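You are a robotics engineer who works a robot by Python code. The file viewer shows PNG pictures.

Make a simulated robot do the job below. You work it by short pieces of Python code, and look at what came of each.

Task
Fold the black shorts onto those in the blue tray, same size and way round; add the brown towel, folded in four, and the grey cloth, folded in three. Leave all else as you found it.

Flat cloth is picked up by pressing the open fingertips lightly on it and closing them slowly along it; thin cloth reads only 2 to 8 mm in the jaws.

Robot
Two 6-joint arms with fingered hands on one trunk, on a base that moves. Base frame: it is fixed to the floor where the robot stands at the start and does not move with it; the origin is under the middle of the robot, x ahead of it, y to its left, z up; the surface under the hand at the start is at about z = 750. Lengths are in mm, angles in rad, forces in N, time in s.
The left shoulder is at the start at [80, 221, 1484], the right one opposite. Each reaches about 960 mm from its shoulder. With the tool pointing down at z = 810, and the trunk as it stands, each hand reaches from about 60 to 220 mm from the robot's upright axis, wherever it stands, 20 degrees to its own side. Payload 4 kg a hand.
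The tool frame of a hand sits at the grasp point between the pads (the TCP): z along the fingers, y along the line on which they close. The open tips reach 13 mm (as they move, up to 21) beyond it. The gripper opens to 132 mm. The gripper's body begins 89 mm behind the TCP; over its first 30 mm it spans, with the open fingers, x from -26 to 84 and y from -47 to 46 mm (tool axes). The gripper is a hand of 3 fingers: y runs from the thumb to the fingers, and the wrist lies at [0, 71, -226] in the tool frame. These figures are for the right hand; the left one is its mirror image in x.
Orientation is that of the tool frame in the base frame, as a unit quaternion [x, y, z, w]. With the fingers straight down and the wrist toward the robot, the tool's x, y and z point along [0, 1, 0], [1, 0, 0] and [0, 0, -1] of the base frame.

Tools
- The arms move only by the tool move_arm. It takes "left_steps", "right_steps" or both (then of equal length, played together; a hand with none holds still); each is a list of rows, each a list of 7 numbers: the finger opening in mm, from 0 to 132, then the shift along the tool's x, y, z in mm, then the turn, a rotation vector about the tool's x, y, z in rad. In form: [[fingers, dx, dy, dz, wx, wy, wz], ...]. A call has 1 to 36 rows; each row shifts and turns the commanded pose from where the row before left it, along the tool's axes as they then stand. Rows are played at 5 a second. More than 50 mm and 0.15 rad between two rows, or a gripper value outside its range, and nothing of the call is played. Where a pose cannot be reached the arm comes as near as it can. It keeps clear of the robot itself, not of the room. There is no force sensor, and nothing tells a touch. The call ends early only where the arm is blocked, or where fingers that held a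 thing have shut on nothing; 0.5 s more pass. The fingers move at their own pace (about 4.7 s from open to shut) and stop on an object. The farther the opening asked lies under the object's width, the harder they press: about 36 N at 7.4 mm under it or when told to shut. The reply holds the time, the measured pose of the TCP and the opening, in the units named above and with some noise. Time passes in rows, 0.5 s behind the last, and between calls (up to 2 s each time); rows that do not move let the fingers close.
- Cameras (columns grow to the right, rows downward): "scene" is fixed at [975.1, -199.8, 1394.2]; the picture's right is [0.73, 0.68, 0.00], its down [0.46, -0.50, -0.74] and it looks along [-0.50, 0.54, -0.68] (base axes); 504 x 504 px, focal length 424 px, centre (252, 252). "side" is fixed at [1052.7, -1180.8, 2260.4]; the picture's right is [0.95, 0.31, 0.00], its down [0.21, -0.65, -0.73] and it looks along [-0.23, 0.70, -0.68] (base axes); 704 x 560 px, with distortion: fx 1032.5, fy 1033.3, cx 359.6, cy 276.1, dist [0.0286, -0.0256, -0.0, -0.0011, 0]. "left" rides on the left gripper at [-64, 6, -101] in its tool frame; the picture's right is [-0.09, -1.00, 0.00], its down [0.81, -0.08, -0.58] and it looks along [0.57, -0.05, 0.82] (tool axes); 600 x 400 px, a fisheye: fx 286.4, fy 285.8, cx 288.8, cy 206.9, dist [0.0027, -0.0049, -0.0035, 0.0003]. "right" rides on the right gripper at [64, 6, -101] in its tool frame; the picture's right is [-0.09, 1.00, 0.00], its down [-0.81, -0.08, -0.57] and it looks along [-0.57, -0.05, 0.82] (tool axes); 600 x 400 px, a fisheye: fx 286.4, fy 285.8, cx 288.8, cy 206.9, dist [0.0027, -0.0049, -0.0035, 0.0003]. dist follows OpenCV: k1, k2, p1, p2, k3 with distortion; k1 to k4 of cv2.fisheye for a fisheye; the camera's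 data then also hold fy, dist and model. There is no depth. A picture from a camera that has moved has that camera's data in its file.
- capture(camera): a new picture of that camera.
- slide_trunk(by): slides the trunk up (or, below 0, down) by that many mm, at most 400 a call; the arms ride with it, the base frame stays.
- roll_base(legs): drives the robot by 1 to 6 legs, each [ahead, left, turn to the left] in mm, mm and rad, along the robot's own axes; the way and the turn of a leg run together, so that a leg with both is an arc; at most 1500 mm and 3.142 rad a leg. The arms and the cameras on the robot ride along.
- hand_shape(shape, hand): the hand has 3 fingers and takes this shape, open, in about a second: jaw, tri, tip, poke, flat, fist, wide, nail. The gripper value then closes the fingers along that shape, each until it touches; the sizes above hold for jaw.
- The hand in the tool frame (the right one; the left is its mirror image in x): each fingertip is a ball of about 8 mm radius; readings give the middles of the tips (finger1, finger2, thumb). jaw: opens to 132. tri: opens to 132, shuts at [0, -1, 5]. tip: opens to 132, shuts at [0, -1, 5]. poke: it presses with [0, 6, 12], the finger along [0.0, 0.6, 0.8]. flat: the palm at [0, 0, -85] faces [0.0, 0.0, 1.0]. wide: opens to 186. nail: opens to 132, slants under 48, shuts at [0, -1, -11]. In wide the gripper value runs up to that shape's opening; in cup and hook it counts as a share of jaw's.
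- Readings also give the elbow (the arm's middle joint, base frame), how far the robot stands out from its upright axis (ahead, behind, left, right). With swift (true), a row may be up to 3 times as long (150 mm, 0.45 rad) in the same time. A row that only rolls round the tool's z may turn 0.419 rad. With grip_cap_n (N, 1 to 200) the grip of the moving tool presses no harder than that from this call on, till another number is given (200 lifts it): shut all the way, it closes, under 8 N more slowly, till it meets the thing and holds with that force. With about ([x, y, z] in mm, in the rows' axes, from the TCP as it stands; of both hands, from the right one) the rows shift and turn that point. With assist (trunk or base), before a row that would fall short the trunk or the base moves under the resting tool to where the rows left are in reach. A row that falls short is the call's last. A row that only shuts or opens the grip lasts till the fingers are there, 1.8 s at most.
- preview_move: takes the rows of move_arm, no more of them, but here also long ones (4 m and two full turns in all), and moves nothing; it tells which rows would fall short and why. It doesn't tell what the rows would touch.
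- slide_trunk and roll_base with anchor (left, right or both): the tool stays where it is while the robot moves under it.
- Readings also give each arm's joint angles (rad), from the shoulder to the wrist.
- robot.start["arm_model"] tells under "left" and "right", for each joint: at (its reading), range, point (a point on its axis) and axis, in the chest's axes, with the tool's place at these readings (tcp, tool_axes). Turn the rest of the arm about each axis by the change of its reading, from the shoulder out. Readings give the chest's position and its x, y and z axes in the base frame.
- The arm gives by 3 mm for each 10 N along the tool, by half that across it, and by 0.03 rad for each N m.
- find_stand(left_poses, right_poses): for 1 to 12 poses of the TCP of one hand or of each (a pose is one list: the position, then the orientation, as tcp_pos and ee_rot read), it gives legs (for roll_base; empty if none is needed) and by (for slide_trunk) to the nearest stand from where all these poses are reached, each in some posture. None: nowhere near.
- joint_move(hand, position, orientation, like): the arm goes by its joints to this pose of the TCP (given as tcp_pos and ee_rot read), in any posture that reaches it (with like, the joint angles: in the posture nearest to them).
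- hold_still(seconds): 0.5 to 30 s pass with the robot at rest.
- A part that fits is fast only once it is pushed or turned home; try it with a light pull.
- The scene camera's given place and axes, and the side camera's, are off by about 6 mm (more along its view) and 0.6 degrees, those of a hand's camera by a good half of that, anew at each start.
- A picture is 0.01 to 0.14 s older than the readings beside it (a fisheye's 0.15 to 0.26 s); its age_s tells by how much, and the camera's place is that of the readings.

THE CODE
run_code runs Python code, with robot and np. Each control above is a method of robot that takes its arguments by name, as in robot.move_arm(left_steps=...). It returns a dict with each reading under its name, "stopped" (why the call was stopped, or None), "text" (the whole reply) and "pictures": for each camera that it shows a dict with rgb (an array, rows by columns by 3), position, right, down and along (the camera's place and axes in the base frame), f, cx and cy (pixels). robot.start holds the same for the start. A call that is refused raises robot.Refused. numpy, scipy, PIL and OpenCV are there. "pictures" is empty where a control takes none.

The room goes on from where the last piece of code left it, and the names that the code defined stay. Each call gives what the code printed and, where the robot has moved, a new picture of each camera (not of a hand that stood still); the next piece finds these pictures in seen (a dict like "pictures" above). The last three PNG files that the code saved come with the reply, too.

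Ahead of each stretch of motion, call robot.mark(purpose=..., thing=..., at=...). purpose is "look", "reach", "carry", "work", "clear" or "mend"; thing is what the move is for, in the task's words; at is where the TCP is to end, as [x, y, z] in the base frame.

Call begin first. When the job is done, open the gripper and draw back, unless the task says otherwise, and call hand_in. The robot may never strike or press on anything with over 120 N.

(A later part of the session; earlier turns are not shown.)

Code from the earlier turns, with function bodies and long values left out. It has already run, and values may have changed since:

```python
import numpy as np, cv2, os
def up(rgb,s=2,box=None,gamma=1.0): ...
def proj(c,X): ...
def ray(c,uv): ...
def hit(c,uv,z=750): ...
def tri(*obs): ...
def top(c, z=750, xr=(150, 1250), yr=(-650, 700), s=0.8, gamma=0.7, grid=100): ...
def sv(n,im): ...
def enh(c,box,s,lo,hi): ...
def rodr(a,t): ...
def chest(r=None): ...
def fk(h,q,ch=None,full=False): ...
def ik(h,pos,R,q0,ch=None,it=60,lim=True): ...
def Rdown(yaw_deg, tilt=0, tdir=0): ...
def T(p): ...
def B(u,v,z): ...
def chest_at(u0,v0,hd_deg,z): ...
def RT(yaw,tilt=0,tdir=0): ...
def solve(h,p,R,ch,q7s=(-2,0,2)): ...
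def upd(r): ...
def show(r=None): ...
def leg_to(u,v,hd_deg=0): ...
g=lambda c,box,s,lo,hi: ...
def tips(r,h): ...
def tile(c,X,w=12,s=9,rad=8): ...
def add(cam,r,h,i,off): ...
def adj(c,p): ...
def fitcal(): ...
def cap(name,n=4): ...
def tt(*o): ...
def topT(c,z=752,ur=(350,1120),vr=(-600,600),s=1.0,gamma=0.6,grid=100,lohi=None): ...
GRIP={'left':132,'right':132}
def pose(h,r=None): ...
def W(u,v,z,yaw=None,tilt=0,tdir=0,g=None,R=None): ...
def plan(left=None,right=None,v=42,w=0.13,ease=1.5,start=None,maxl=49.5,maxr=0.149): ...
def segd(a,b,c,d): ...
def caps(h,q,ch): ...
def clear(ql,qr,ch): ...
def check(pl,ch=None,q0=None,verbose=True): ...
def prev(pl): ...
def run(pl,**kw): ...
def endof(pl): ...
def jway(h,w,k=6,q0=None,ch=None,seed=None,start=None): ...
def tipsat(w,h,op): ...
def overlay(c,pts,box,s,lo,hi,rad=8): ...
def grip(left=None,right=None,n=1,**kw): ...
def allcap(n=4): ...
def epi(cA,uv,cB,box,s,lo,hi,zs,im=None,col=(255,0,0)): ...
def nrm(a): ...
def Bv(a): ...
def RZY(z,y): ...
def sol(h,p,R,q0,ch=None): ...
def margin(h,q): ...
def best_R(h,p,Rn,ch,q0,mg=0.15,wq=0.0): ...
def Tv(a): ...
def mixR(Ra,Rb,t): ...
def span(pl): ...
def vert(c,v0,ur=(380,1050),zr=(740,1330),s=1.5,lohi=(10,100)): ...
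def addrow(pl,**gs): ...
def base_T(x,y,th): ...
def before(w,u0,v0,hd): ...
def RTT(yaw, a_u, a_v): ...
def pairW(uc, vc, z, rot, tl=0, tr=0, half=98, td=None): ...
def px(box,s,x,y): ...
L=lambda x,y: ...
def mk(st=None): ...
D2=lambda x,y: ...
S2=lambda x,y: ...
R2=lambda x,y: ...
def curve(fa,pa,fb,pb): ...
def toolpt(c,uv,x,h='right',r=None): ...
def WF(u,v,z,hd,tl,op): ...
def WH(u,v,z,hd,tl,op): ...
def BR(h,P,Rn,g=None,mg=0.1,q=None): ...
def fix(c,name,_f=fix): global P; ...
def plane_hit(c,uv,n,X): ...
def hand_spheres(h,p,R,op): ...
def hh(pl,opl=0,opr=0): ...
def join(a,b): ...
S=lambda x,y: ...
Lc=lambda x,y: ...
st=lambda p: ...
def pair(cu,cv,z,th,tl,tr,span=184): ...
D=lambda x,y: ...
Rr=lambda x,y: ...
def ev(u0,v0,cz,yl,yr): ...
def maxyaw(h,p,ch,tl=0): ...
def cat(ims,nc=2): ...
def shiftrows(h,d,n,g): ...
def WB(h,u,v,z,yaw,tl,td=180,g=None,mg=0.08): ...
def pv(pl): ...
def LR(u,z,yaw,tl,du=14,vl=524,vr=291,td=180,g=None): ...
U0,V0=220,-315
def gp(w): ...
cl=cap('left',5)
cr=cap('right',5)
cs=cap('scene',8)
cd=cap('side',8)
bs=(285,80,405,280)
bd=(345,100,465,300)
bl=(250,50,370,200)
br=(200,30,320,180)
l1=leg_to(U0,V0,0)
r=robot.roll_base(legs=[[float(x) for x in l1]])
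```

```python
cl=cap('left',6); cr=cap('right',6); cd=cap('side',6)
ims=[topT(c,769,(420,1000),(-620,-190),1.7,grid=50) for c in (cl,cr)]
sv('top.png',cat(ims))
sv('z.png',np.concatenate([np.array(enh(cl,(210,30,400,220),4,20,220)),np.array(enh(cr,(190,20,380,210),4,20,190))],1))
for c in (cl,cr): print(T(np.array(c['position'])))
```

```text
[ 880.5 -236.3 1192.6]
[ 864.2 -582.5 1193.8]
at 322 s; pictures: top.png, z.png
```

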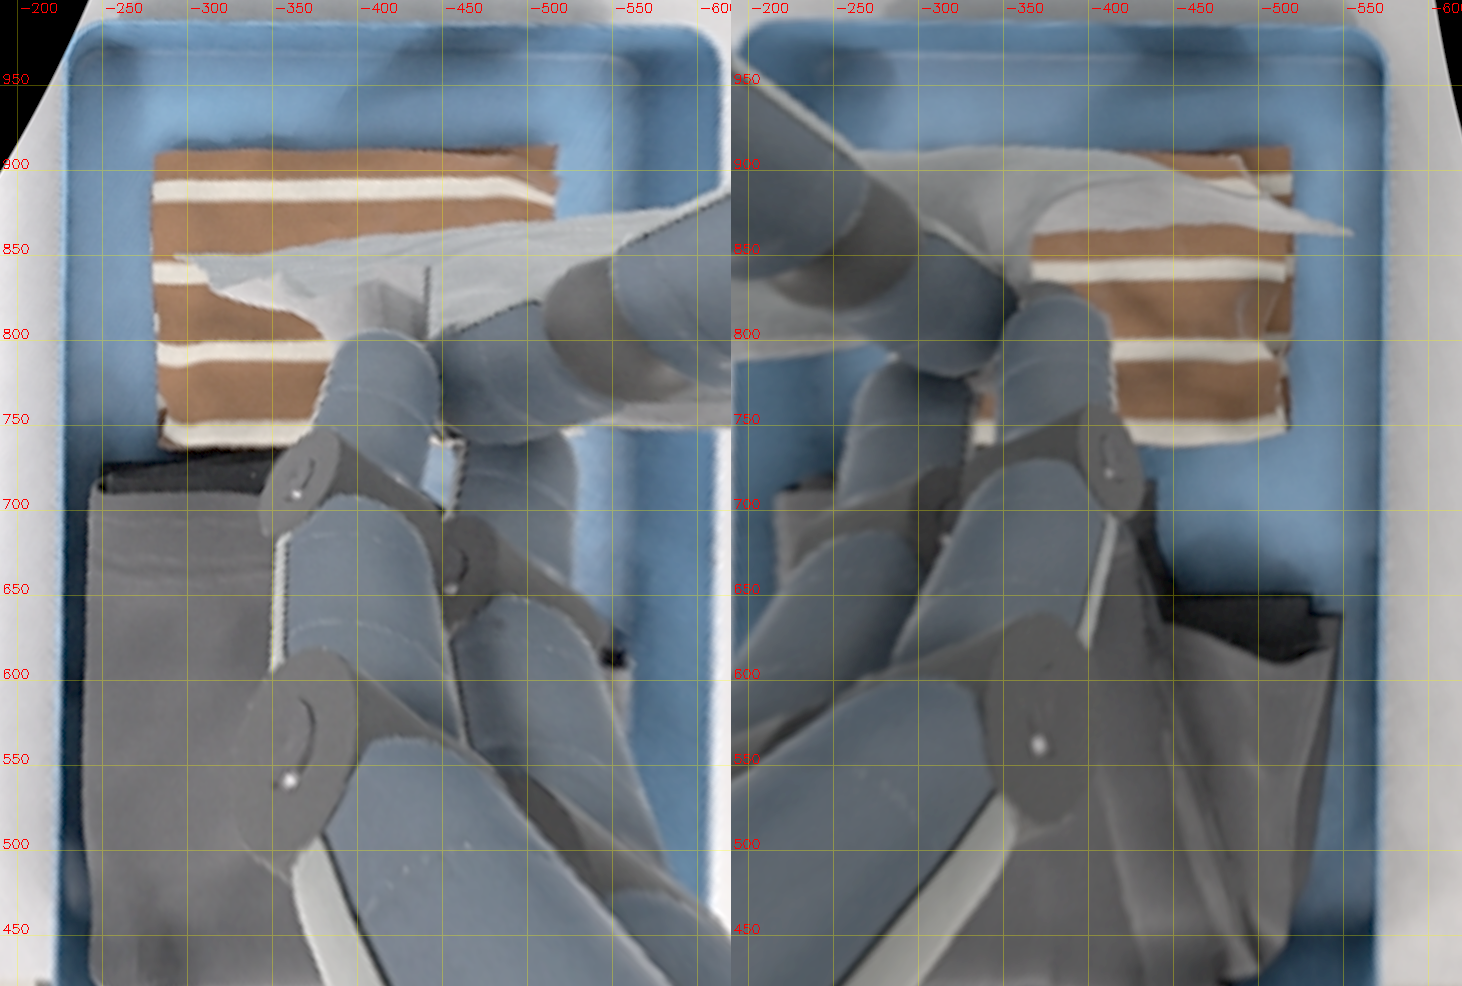

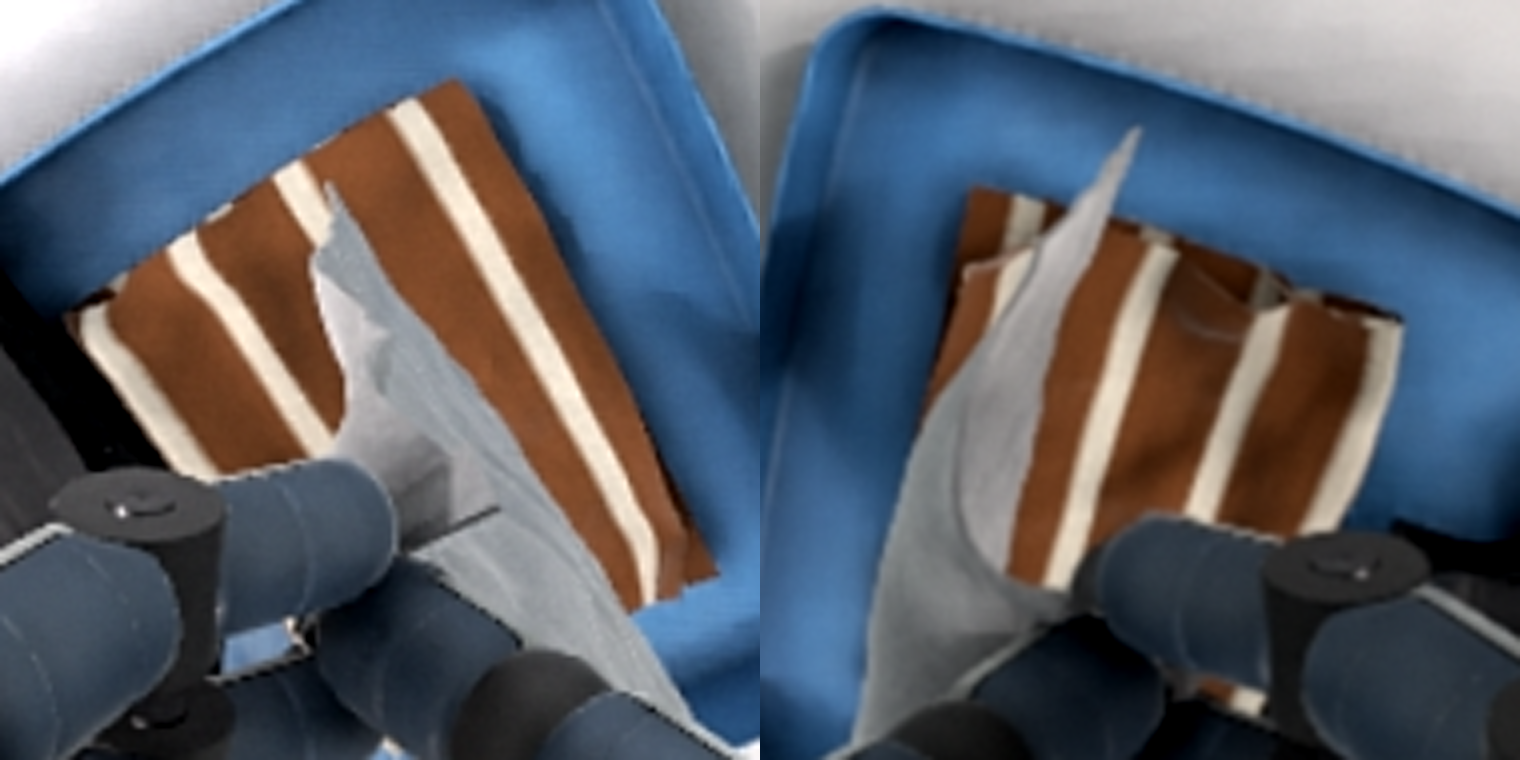

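```python
def ZZ(u,z,dz=17,du=12,yl=144,yr=157,tl=0,td=180,vl=-287,vr=-517.5,g=None):
    return WB('left',u+du/2,vl,z+dz/2,yl,tl,td,g=g),WB('right',u-du/2,vr,z-dz/2,yr,tl,td,g=g)
def mk(wps,**k): return plan(left=[a for a,b in wps],right=[b for a,b in wps],**k)
pA=mk([ZZ(866,1072,dz=10,du=8),ZZ(876,1046)],v=15,w=0.1,ease=1.5)
pB=mk([ZZ(862,1024),ZZ(812,970),ZZ(772,926)],v=19,w=0.1,ease=1.5,start=st(pA))
pC=mk([ZZ(780,920),ZZ(802,913)],v=14,w=0.1,ease=1.5,start=st(pB))
pl=join(join(pA,pB),pC)
check(pl); ok=pv(pl); span(pl)
print([tuple(np.round(T((a+b)/2))[[0,2]]) for a,b in zip(pl['left']['P'],pl['right']['P'])])
```

```text
left rows 20 bad [] 
   qmin [-0.33  0.18  1.53  0.2  -1.53  2.81] qmax [-0.27  0.52  1.72  0.23 -1.14  2.87] maxstep 0.05 elbow z 1097
right rows 20 bad [] 
   qmin [ 0.    0.05  1.66  0.25 -1.6   2.7 ] qmax [ 0.01  0.42  1.84  0.28 -1.15  2.82] maxstep 0.05 elbow z 1087
arm-arm clearance 140 at 0
every row is in reach
left fingertips at the last pose, as now bent (base frame): [[844.0, -167.0, 918.0], [835.0, -189.0, 919.0], [847.0, -182.0, 920.0]]
right fingertips at the last pose, as now bent (base frame): [[863.0, -419.0, 900.0], [851.0, -398.0, 900.0], [866.0, -403.0, 901.0]]
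span [231, 231, 231, 231, 231, 231, 231, 231, 231, 231, 231, 231, 231, 231, 231, 231, 231, 231, 231, 231, 231]
[(np.float64(846.0), np.float64(1092.0)), (np.float64(849.0), np.float64(1090.0)), (np.float64(859.0), np.float64(1081.0)), (np.float64(866.0), np.float64(1072.0)), (np.float64(871.0), np.float64(1062.0)), (np.float64(875.0), np.float64(1050.0)), (np.float64(876.0), np.float64(1046.0)), (np.float64(873.0), np.float64(1041.0)), (np.float64(863.0), np.float64(1025.0)), (np.float64(852.0), np.float64(1011.0)), (np.float64(839.0), np.float64(998.0)), (np.float64(826.0), np.float64(984.0)), (np.float64(813.0), np.float64(971.0)), (np.float64(801.0), np.float64(958.0)), (np.float64(788.0), np.float64(944.0)), (np.float64(776.0), np.float64(930.0)), (np.float64(772.0), np.float64(926.0)), (np.float64(775.0), np.float64(923.0)), (np.float64(786.0), np.float64(917.0)), (np.float64(798.0), np.float64(914.0)), (np.float64(802.0), np.float64(913.0))]
at 322 s; pictures: scene, side
```

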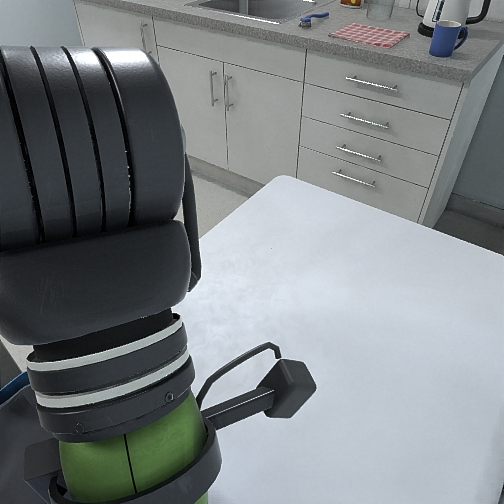

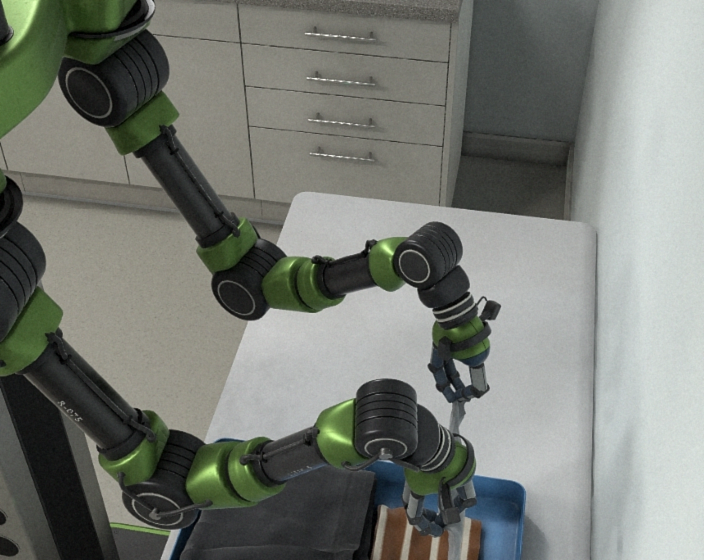

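```python
robot.mark(purpose='work',thing='grey cloth',at=[float(x) for x in B(814,-287,798)])
pl=join(pA,pB); run(pl)
cl=cap('left',6); cr=cap('right',6); cd=cap('side',6)
ims=[topT(c,771,(680,980),(-600,-200),2.0,grid=50) for c in (cl,cr)]
sv('top.png',cat(ims))
sv('z.png',np.concatenate([np.array(enh(cl,(220,0,460,240),3.2,20,220)),np.array(enh(cr,(130,0,370,240),3.2,20,190))],1))
```

```text
t 325.9 stopped None base [267.4, -290.5, 0.129] chest z 1459.3
  left uvz [ 778.4 -289.1  935.2] grip 0.0 y [-0.81  0.59  0.  ] z [-0.  0. -1.] q [-0.34  0.17  0.    1.7   0.19 -1.2   2.85]
  right uvz [ 766.4 -517.9  918. ] grip 0.0 y [-0.92 -0.39  0.  ] z [-0.    0.01 -1.  ] q [ 0.01  0.05  0.    1.8   0.28 -1.21  2.72]
  err left [ 0.4 -2.1  0.7] 0.004 tips [[-12.3, 1.2, 4.2], [12.1, -0.8, 2.6], [-0.1, -7.9, 2.3]]
  err right [ 0.4 -0.4  0.5] 0.007 tips [[11.7, 2.8, 4.3], [-12.1, 1.8, 5.4], [0.9, -7.9, 5.0]]
at 326 s; pictures: scene, right, left, side, top.png, z.png
```

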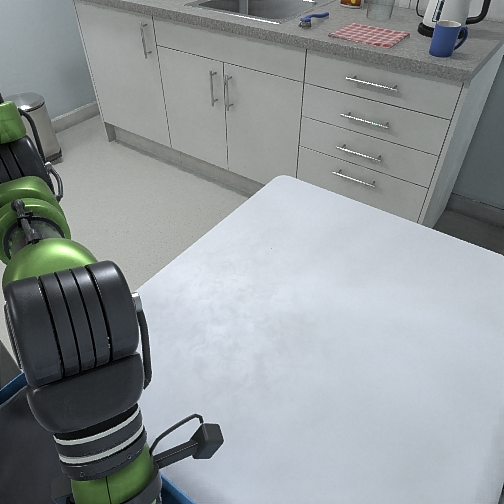

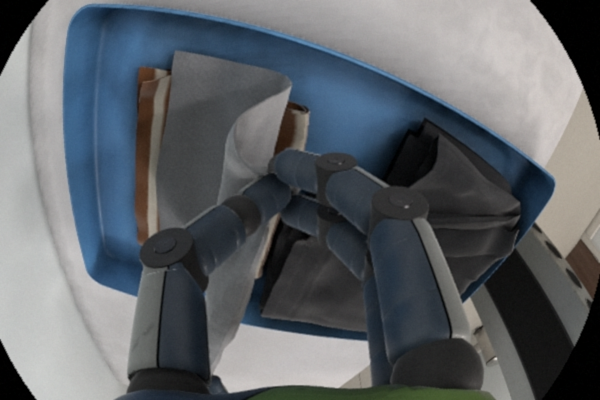

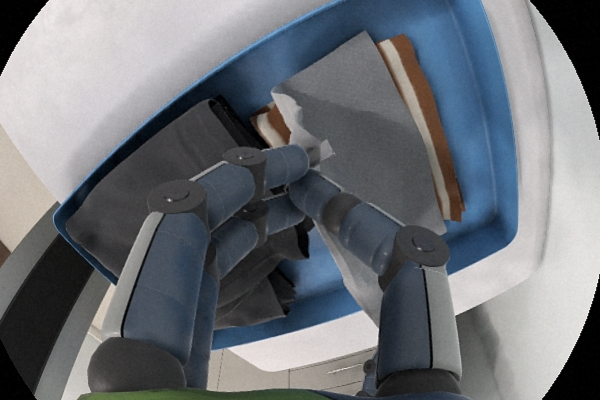

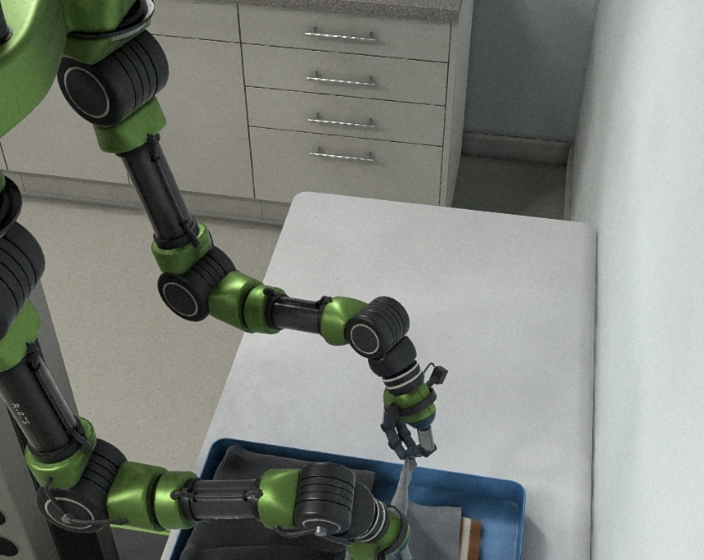

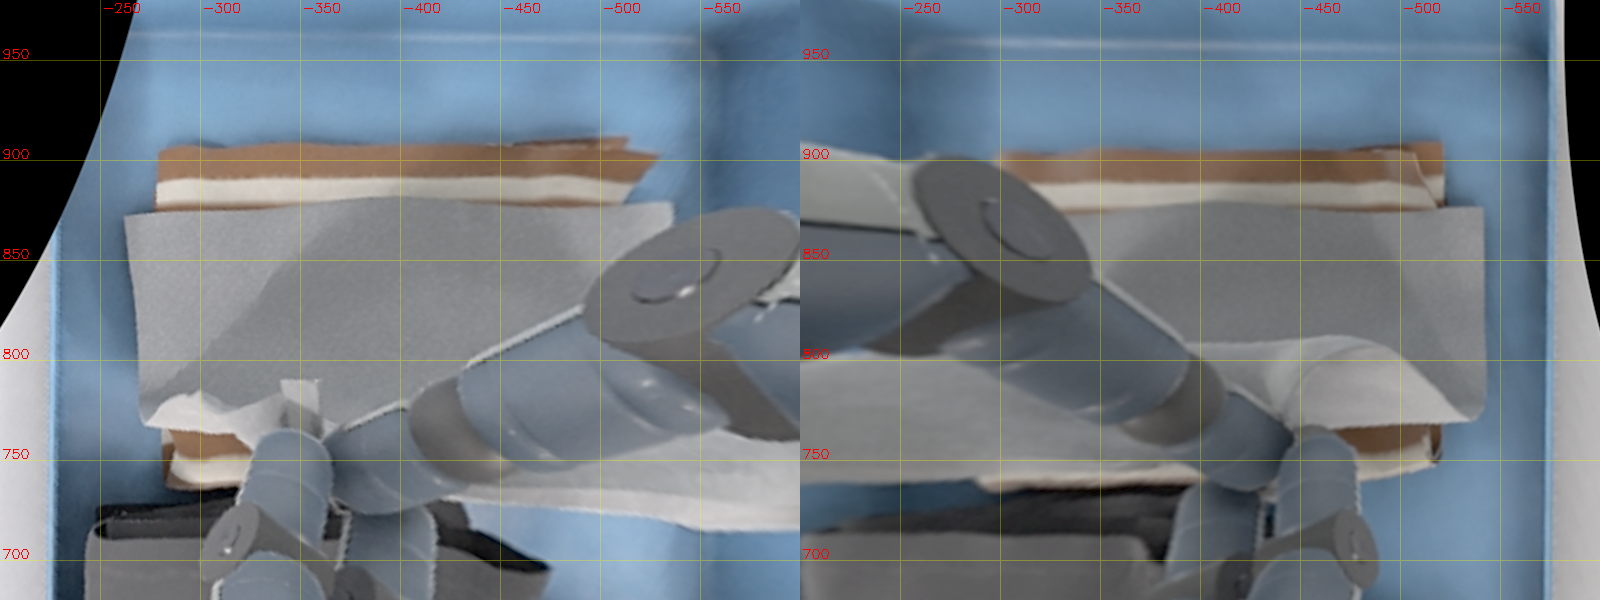

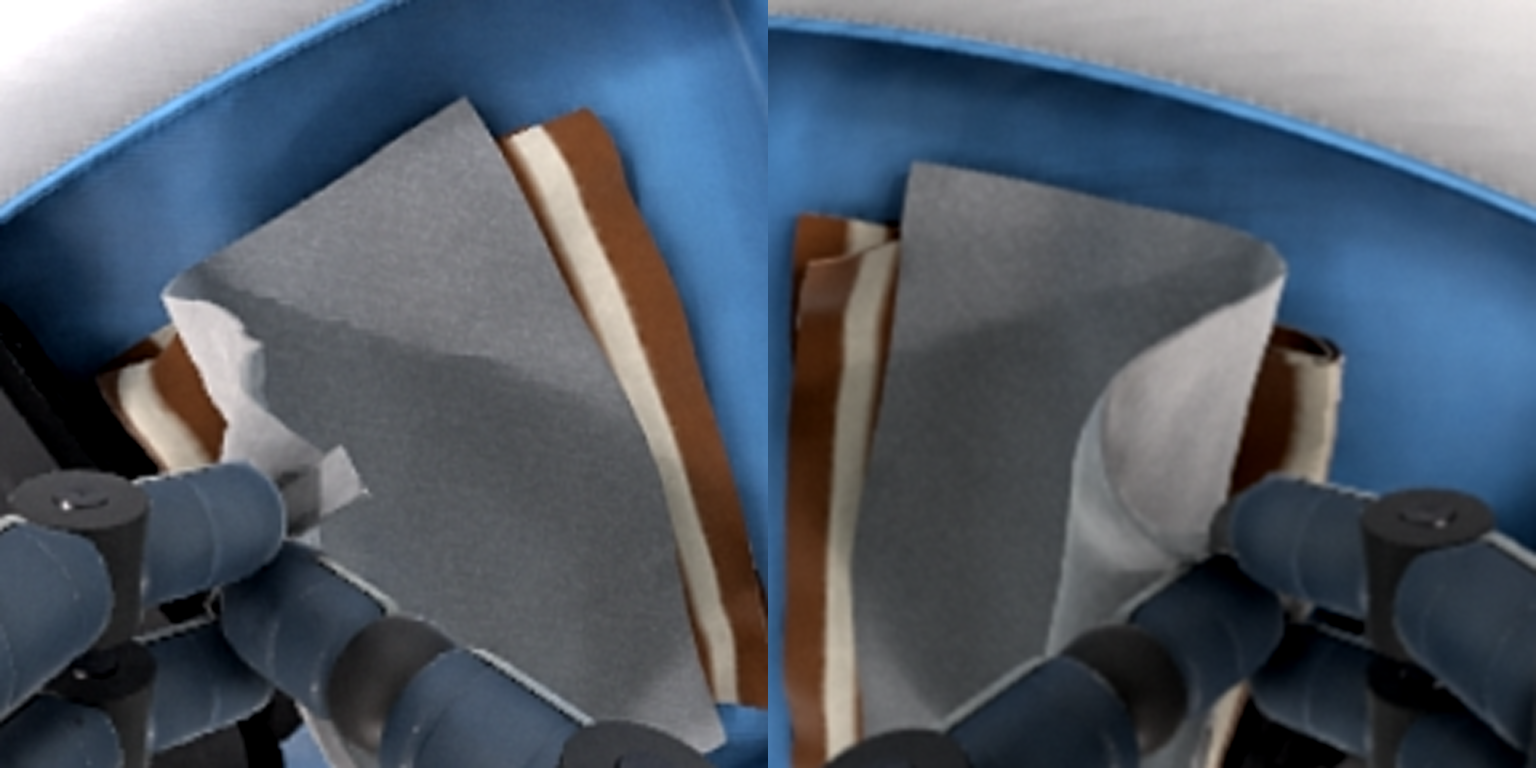

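```python
pC=mk([ZZ(801,924),ZZ(824,904),ZZ(845,868,dz=13,du=10,yl=146),ZZ(857,836,dz=8,du=7,yl=148)],v=19,w=0.1,ease=1.5)
pD=mk([ZZ(842,820,dz=4,du=4,yl=149),ZZ(827,808,dz=0,du=1,yl=149)],v=13,w=0.1,ease=1.5,start=st(pC))
pl=join(pC,pD); check(pl); span(pl)
assert pv(pl)
run(pl)
cl=cap('left',6); cr=cap('right',6); cd=cap('side',6)
ims=[topT(c,780,(700,960),(-600,-200),2.0,grid=50) for c in (cl,cr)]
sv('top.png',cat(ims))
sv('z.png',np.concatenate([np.array(enh(cl,(160,30,460,400),2.6,20,220)),np.array(enh(cr,(130,30,430,400),2.6,20,190))],1))
```

```text
left rows 15 bad [] 
   qmin [-0.34  0.18  1.1   0.2  -1.2   2.77] qmax [-0.29  0.4   1.69  0.24 -0.77  2.84] maxstep 0.08 elbow z 1098
right rows 15 bad [] 
   qmin [ 0.    0.06  1.23  0.28 -1.21  2.59] qmax [ 0.01  0.3   1.79  0.34 -0.85  2.72] maxstep 0.08 elbow z 1087
arm-arm clearance 140 at 0
span [230, 230, 231, 232, 231, 231, 231, 231, 231, 231, 231, 231, 231, 231, 231, 231]
every row is in reach
left fingertips at the last pose, as now bent (base frame): [[862.0, -162.0, 804.0], [855.0, -185.0, 805.0], [866.0, -176.0, 806.0]]
right fingertips at the last pose, as now bent (base frame): [[894.0, -415.0, 803.0], [881.0, -394.0, 803.0], [896.0, -399.0, 804.0]]
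t 329.6 stopped None base [267.4, -290.5, 0.129] chest z 1459.3
  left uvz [ 827.9 -287.8  808.2] grip 0.0 y [-0.86  0.52 -0.  ] z [ 0.   -0.01 -1.  ] q [-0.31  0.3   0.    1.15  0.22 -0.77  2.82]
  right uvz [ 827.  -517.5  808.1] grip 0.0 y [-0.92 -0.39  0.  ] z [ 0.  0. -1.] q [ 0.    0.22  0.    1.27  0.34 -0.86  2.59]
  err left [ 0.4 -0.8  0.2] 0.007 tips [[-12.3, 1.2, 4.2], [12.1, -0.8, 2.6], [-0.1, -7.9, 2.3]]
  err right [0.5 0.  0.1] 0.002 tips [[11.7, 2.8, 4.3], [-12.1, 1.8, 5.4], [0.9, -7.9, 5.0]]
at 330 s; pictures: scene, right, left, side, top.png, z.png
```

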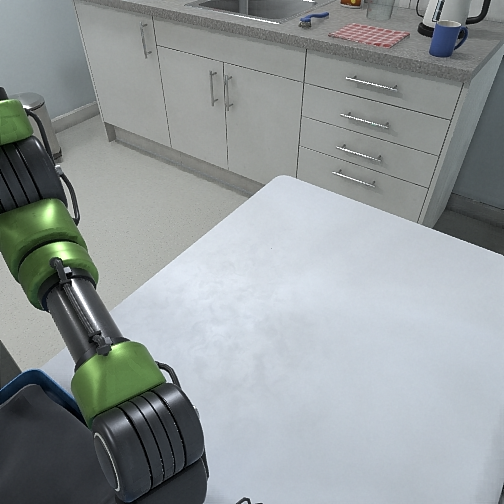

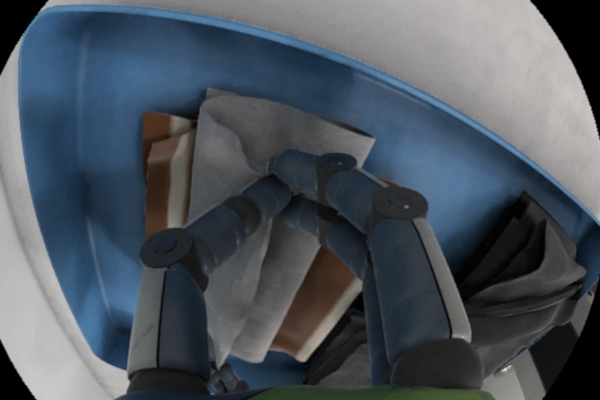

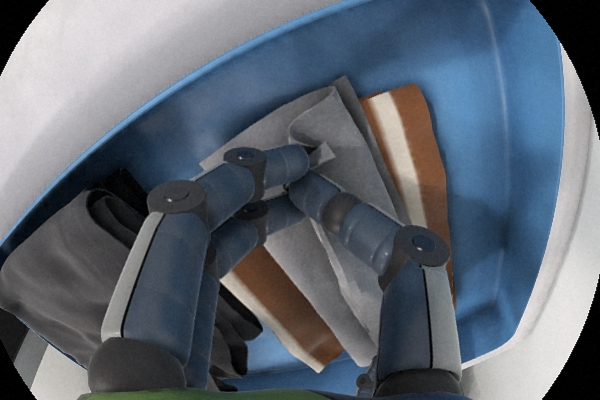

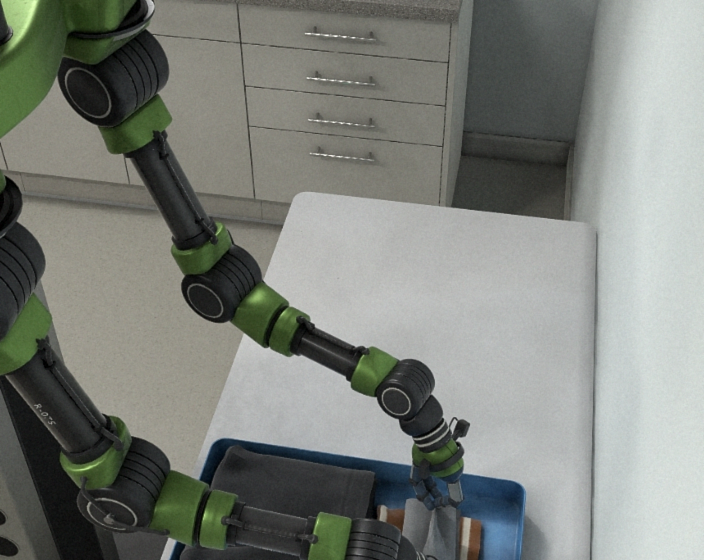

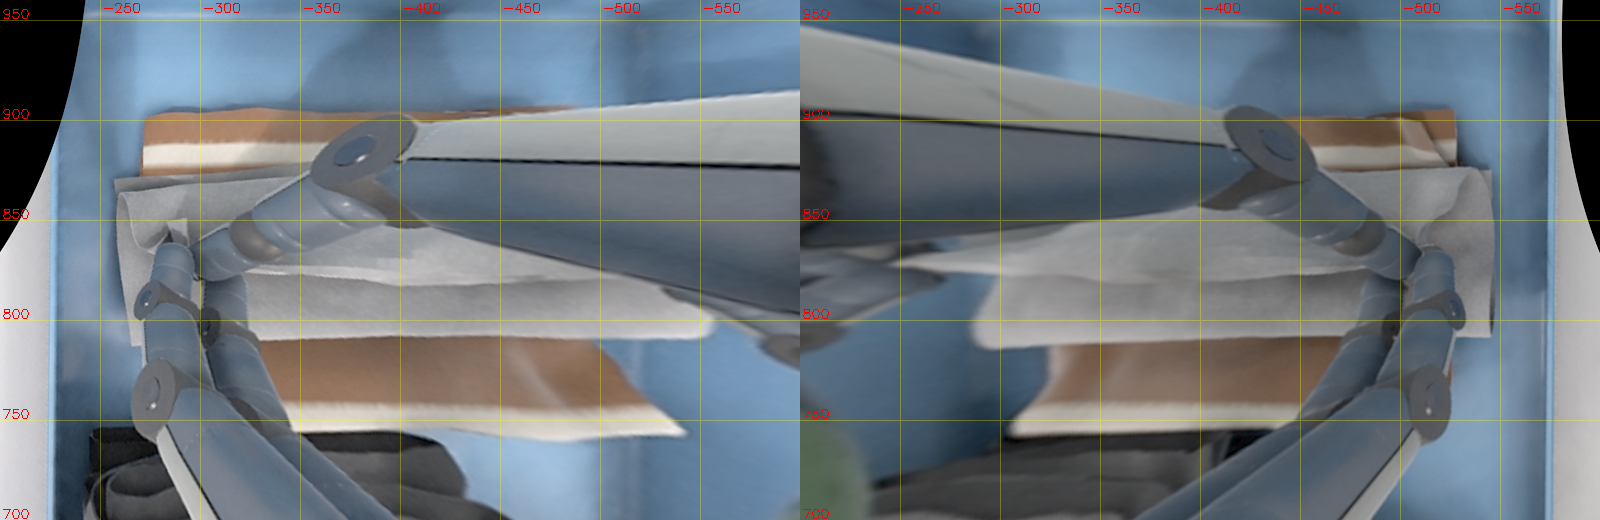

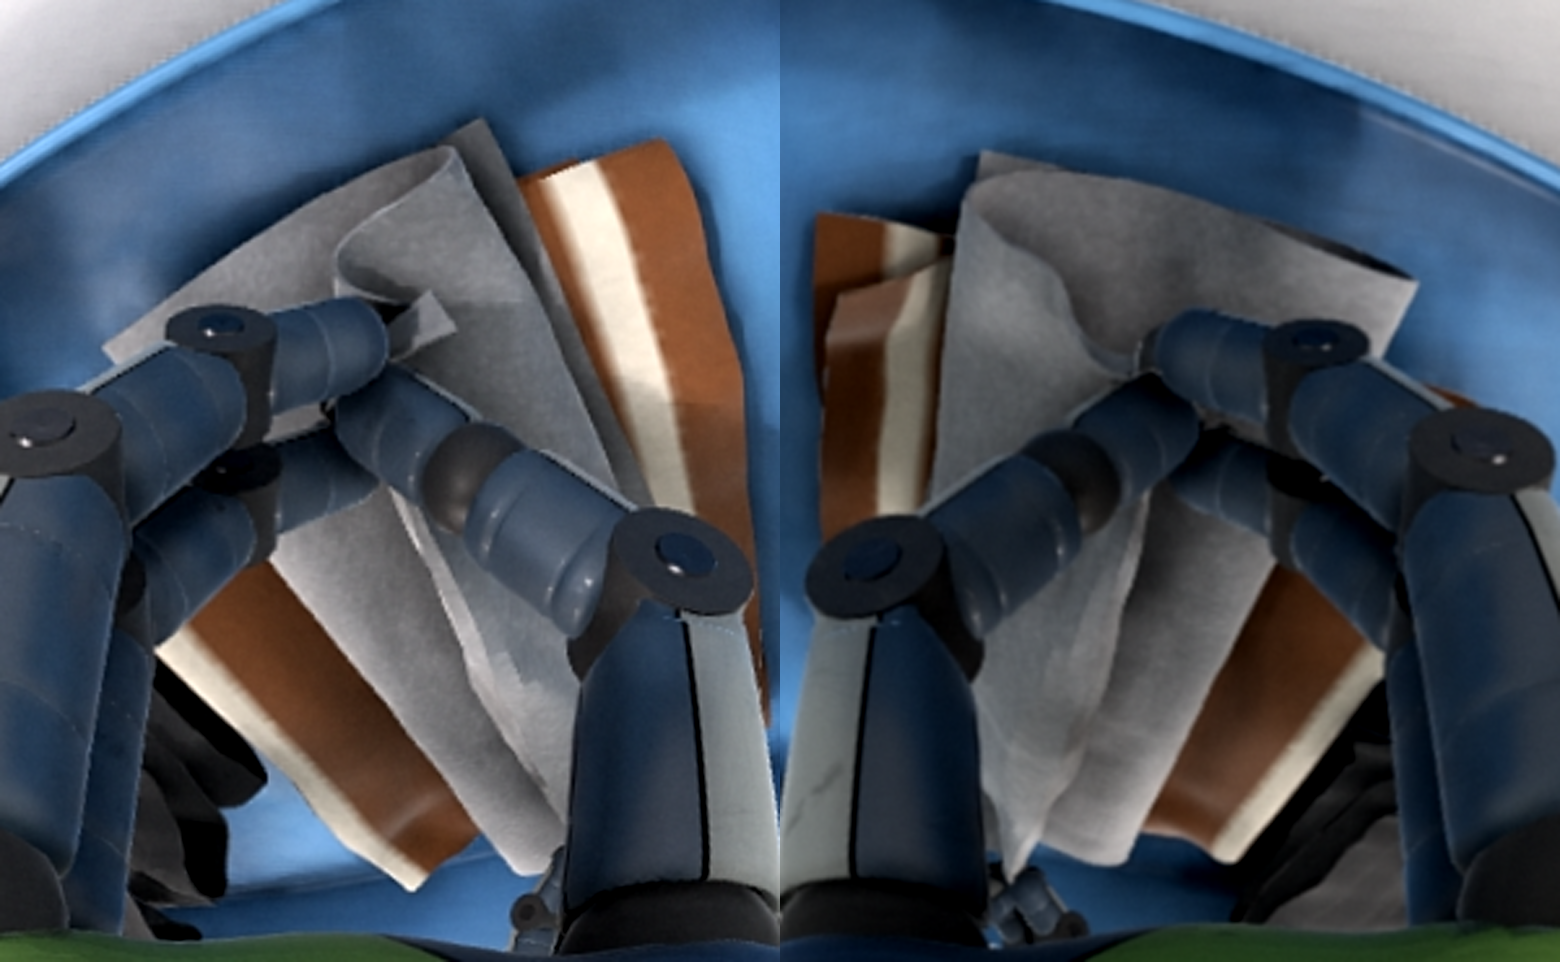

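```python
cd=cap('side',12)
sv('z2.png',np.array(enh(cd,(370,465,500,560),10,40,190)))
sv('z.png',np.concatenate([np.array(enh(cl,(280,200,400,390),6,50,170)),np.array(enh(cr,(190,200,310,390),6,40,140))],1))
for c in (cl,cr): print(T(np.array(c['position'])))
```

```text
[ 856.3 -228.2  908.5]
[ 847.  -579.3  908.7]
at 330 s; pictures: z2.png, z.png
```

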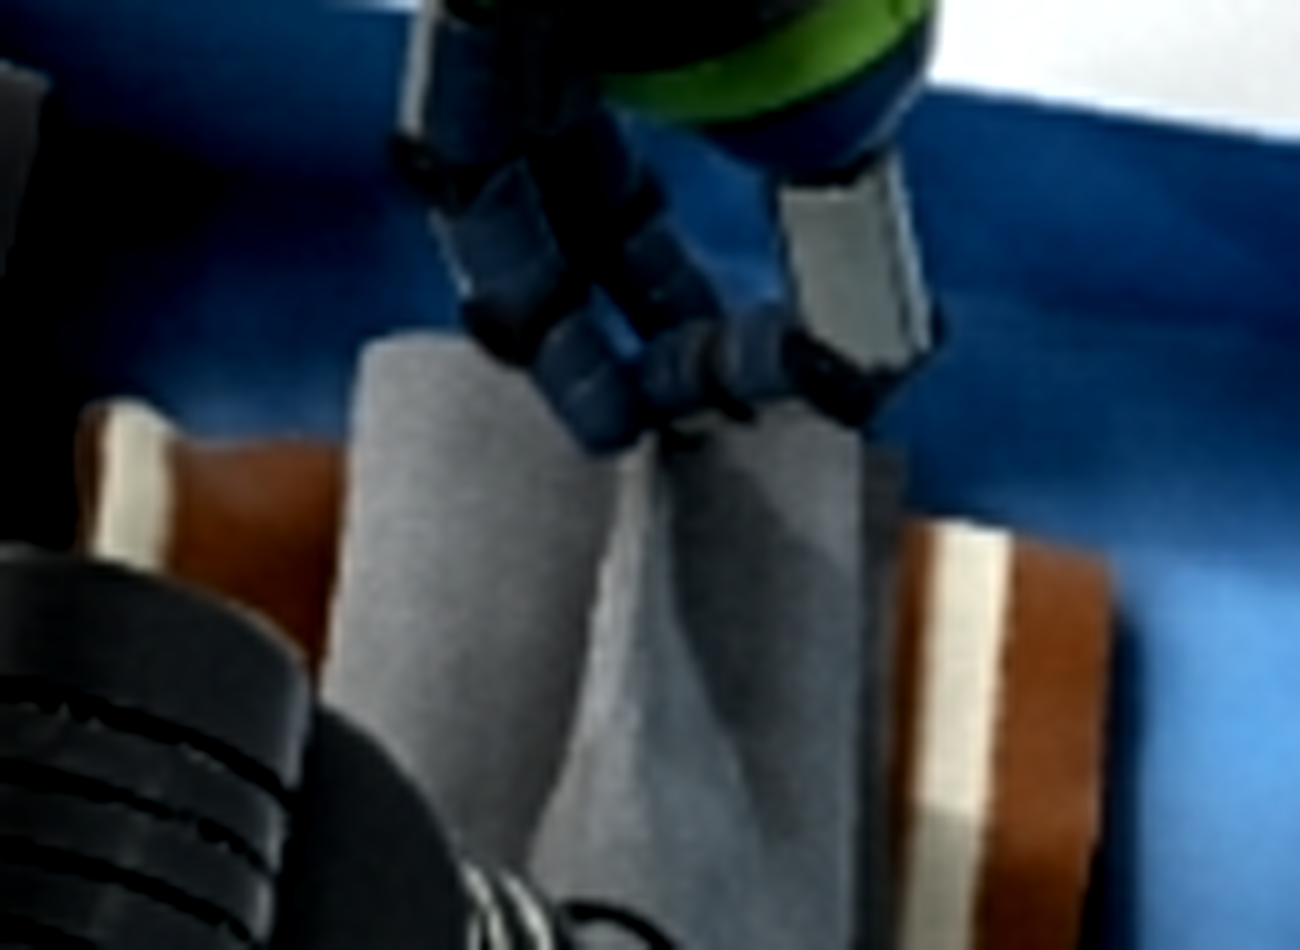

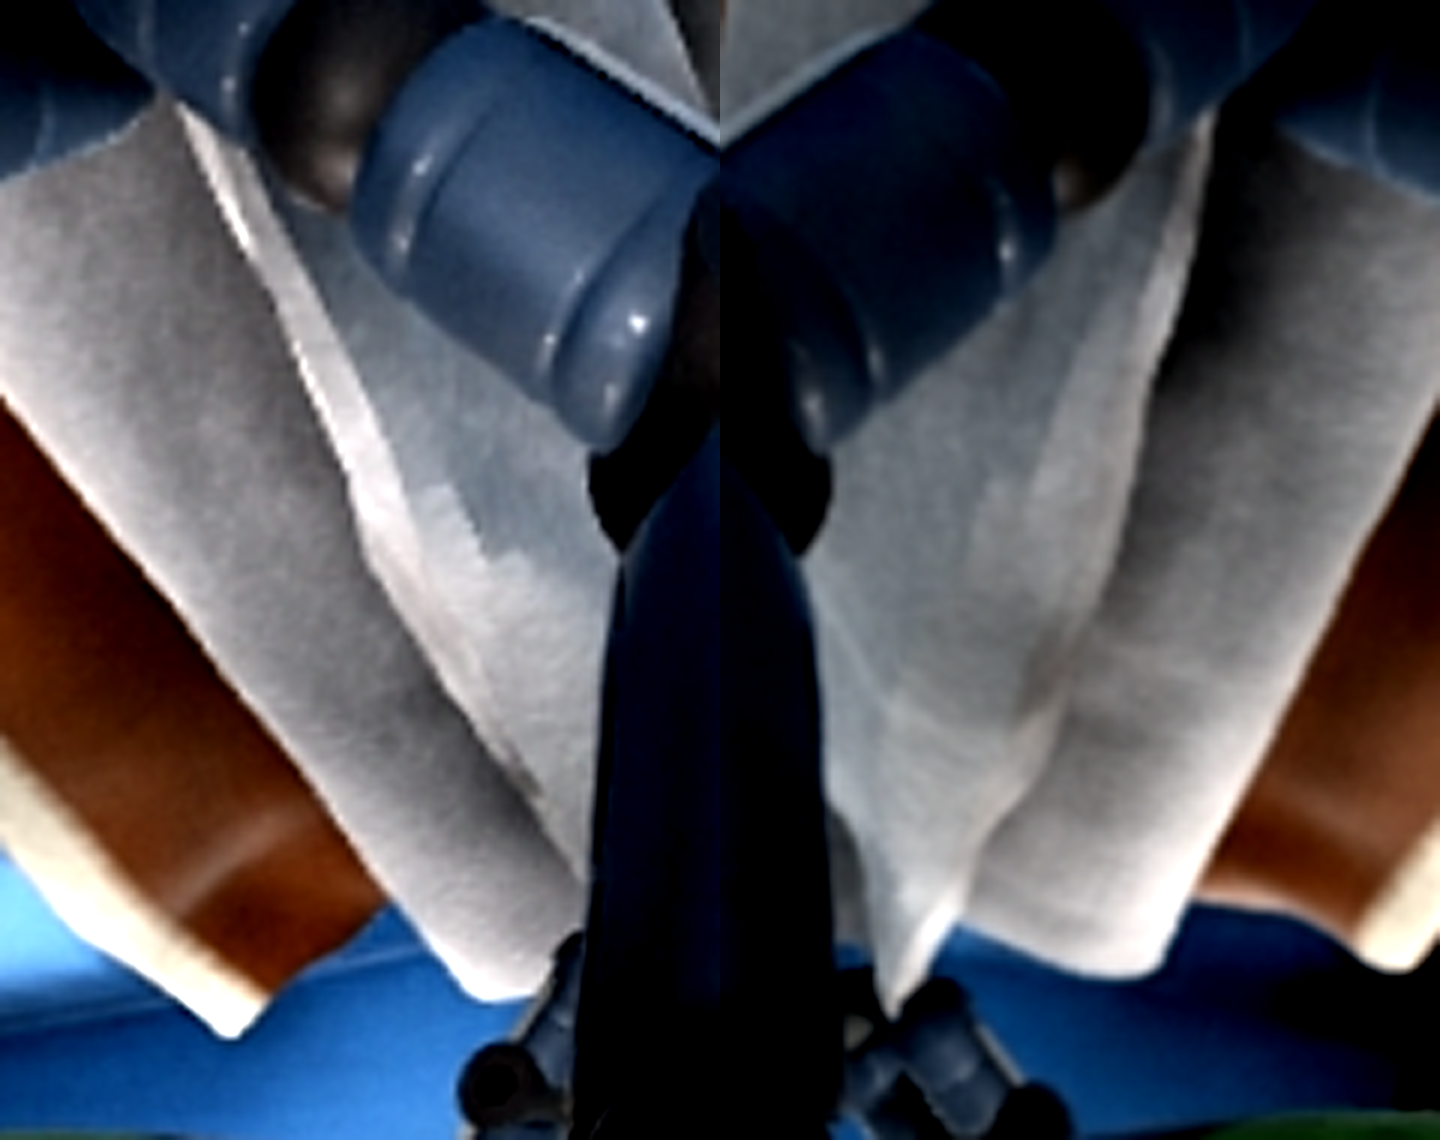

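```python
bl=(160,30,460,400); br=(130,30,430,400); bd=(370,465,500,560)
print('L hem',tt((cl,px(bl,2.6,482,118)),(cd,px(bd,10,905,455))))
print('L apex1',tt((cl,px(bl,2.6,104,348)),(cd,px(bd,10,360,350))))
print('L apex2',tt((cl,px(bl,2.6,455,150)),(cd,px(bd,10,862,425))))
for z in (770,776,782):
    print(z,'L',[np.round(T(hit(cl,px(bl,2.6,*p),z))[:2]) for p in ((482,118),(104,348),(455,150),(400,195),(337,262))],
      'R',[np.round(T(hit(cr,px(br,2.6,p[0]-780,p[1]),z))[:2]) for p in ((981,152),(1417,284),(968,195))])
sv('z.png',np.concatenate([np.array(enh(cl,(260,60,370,190),7,40,170)),np.array(enh(cr,(185,70,295,200),7,30,140))],1))
```

```text
L hem (array([ 873.4, -262.6,  755.2]), array([0.1, 0.1]))
L apex1 (array([ 780.4, -268.7,  769.6]), array([1.5, 1.5]))
L apex2 (array([ 865.3, -264.4,  764.6]), array([0.4, 0.4]))
770 L [array([ 872., -259.]), array([ 782., -269.]), array([ 865., -263.]), array([ 852., -267.]), array([ 835., -274.])] R [array([ 877., -542.]), array([ 787., -542.]), array([ 878., -533.])]
776 L [array([ 871., -258.]), array([ 785., -267.]), array([ 864., -262.]), array([ 852., -265.]), array([ 836., -272.])] R [array([ 876., -544.]), array([ 790., -544.]), array([ 877., -535.])]
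782 L [array([ 870., -257.]), array([ 789., -266.]), array([ 864., -260.]), array([ 852., -264.]), array([ 837., -270.])] R [array([ 875., -546.]), array([ 793., -545.]), array([ 875., -537.])]
at 330 s; pictures: z.png
```

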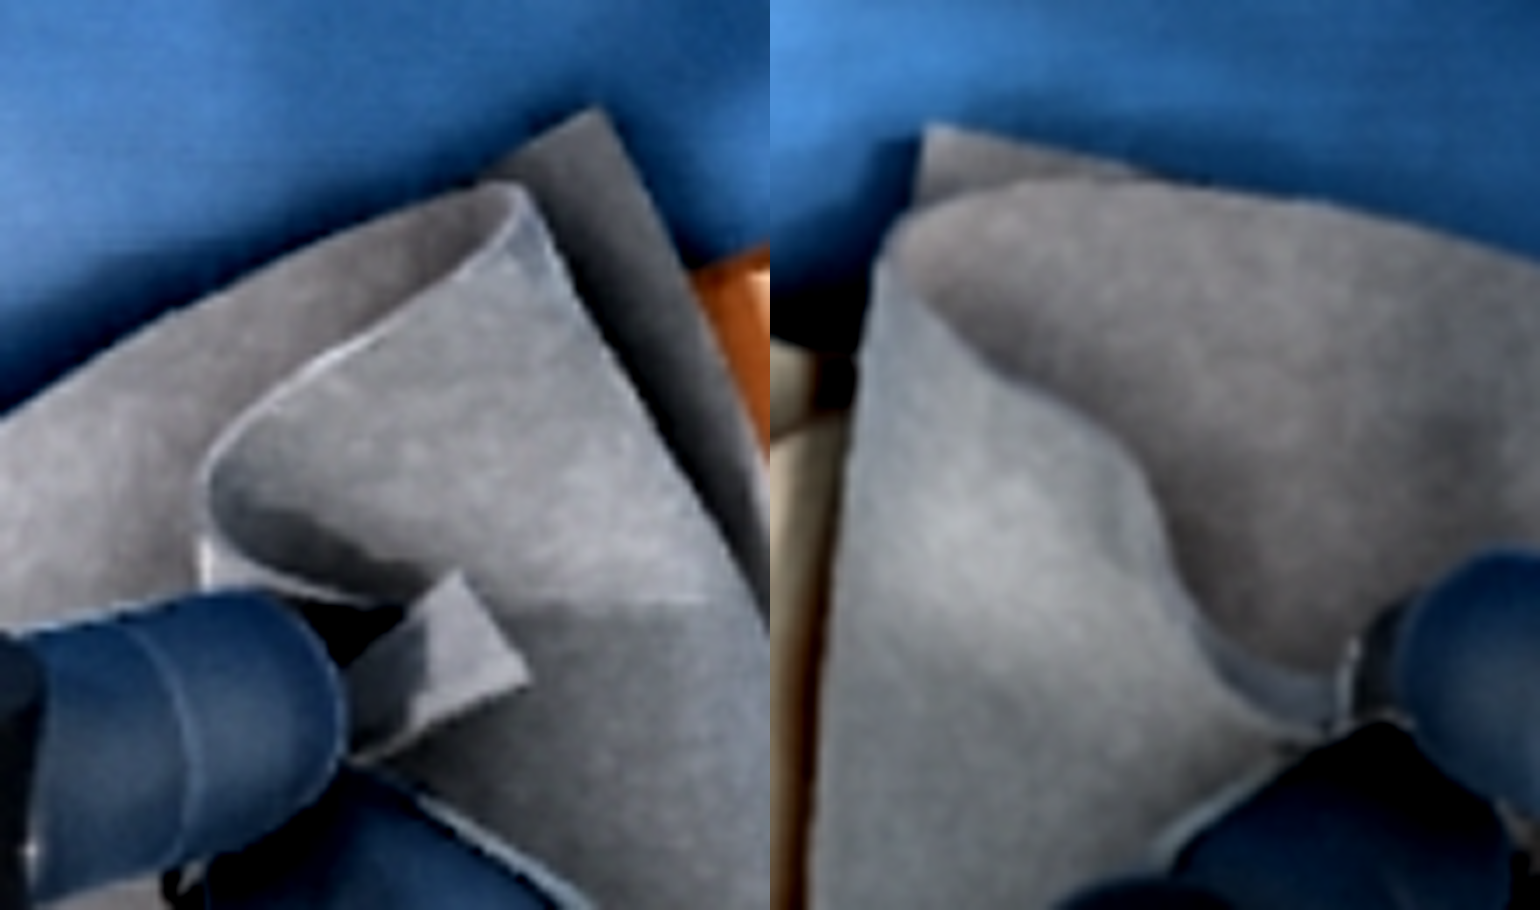

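```python
pl=plan(left=[WB('left',808,-286,799,148,0)],right=[WB('right',818,-518,799,157,0)],v=8,w=0.1,ease=1.2)
pl=addrow(pl,left=24,right=24)
print([r_[0] for r_ in pl['left']['rows']]); check(pl)
assert pv(pl)
run(pl)
print(GRIP)
cl=cap('left',6); cr=cap('right',6); cd=cap('side',8)
sv('z.png',np.concatenate([np.array(enh(cl,(160,30,460,400),2.6,20,220)),np.array(enh(cr,(130,30,430,400),2.6,20,190))],1))
sv('z2.png',np.array(enh(cd,(370,465,500,560),8,30,190)))
```

```text
[0.0, 0.0, 0.0, 0.0, 24]
left rows 5 bad [] 
   qmin [-0.32  0.26  1.13  0.22 -0.77  2.8 ] qmax [-0.31  0.31  1.18  0.22 -0.77  2.81] maxstep 0.02 elbow z 1107
right rows 5 bad [] 
   qmin [ 0.    0.21  1.25  0.34 -0.85  2.58] qmax [ 0.    0.23  1.26  0.35 -0.84  2.6 ] maxstep 0.01 elbow z 1100
arm-arm clearance 140 at 0
every row is in reach
left fingertips at the last pose, as now bent (base frame): [[843.0, -163.0, 795.0], [835.0, -186.0, 795.0], [846.0, -178.0, 796.0]]
right fingertips at the last pose, as now bent (base frame): [[885.0, -417.0, 794.0], [872.0, -396.0, 794.0], [887.0, -401.0, 795.0]]
t 332.2 stopped None base [267.4, -290.5, 0.129] chest z 1459.3
  left uvz [ 807.7 -284.6  797.9] grip 23.6 y [-0.85  0.52  0.  ] z [ 0.    0.01 -1.  ] q [-0.32  0.25  0.    1.2   0.2  -0.77  2.82]
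  right uvz [ 817.7 -519.4  798.4] grip 25.3 y [-0.92 -0.4   0.  ] z [ 0.   -0.01 -1.  ] q [ 0.01  0.2   0.    1.27  0.35 -0.84  2.57]
  err left [-0.3  1.4 -1.1] 0.009 tips [[-11.6, 19.5, 6.1], [11.8, 19.5, 4.3], [-0.6, -21.6, 4.2]]
  err right [-0.3 -1.4 -0.6] 0.01 tips [[12.1, 19.3, 5.1], [-12.3, 20.1, 4.7], [0.2, -20.2, 4.3]]
{'left': 24, 'right': 24}
at 332 s; pictures: scene, right, left, side, z.png, z2.png
```

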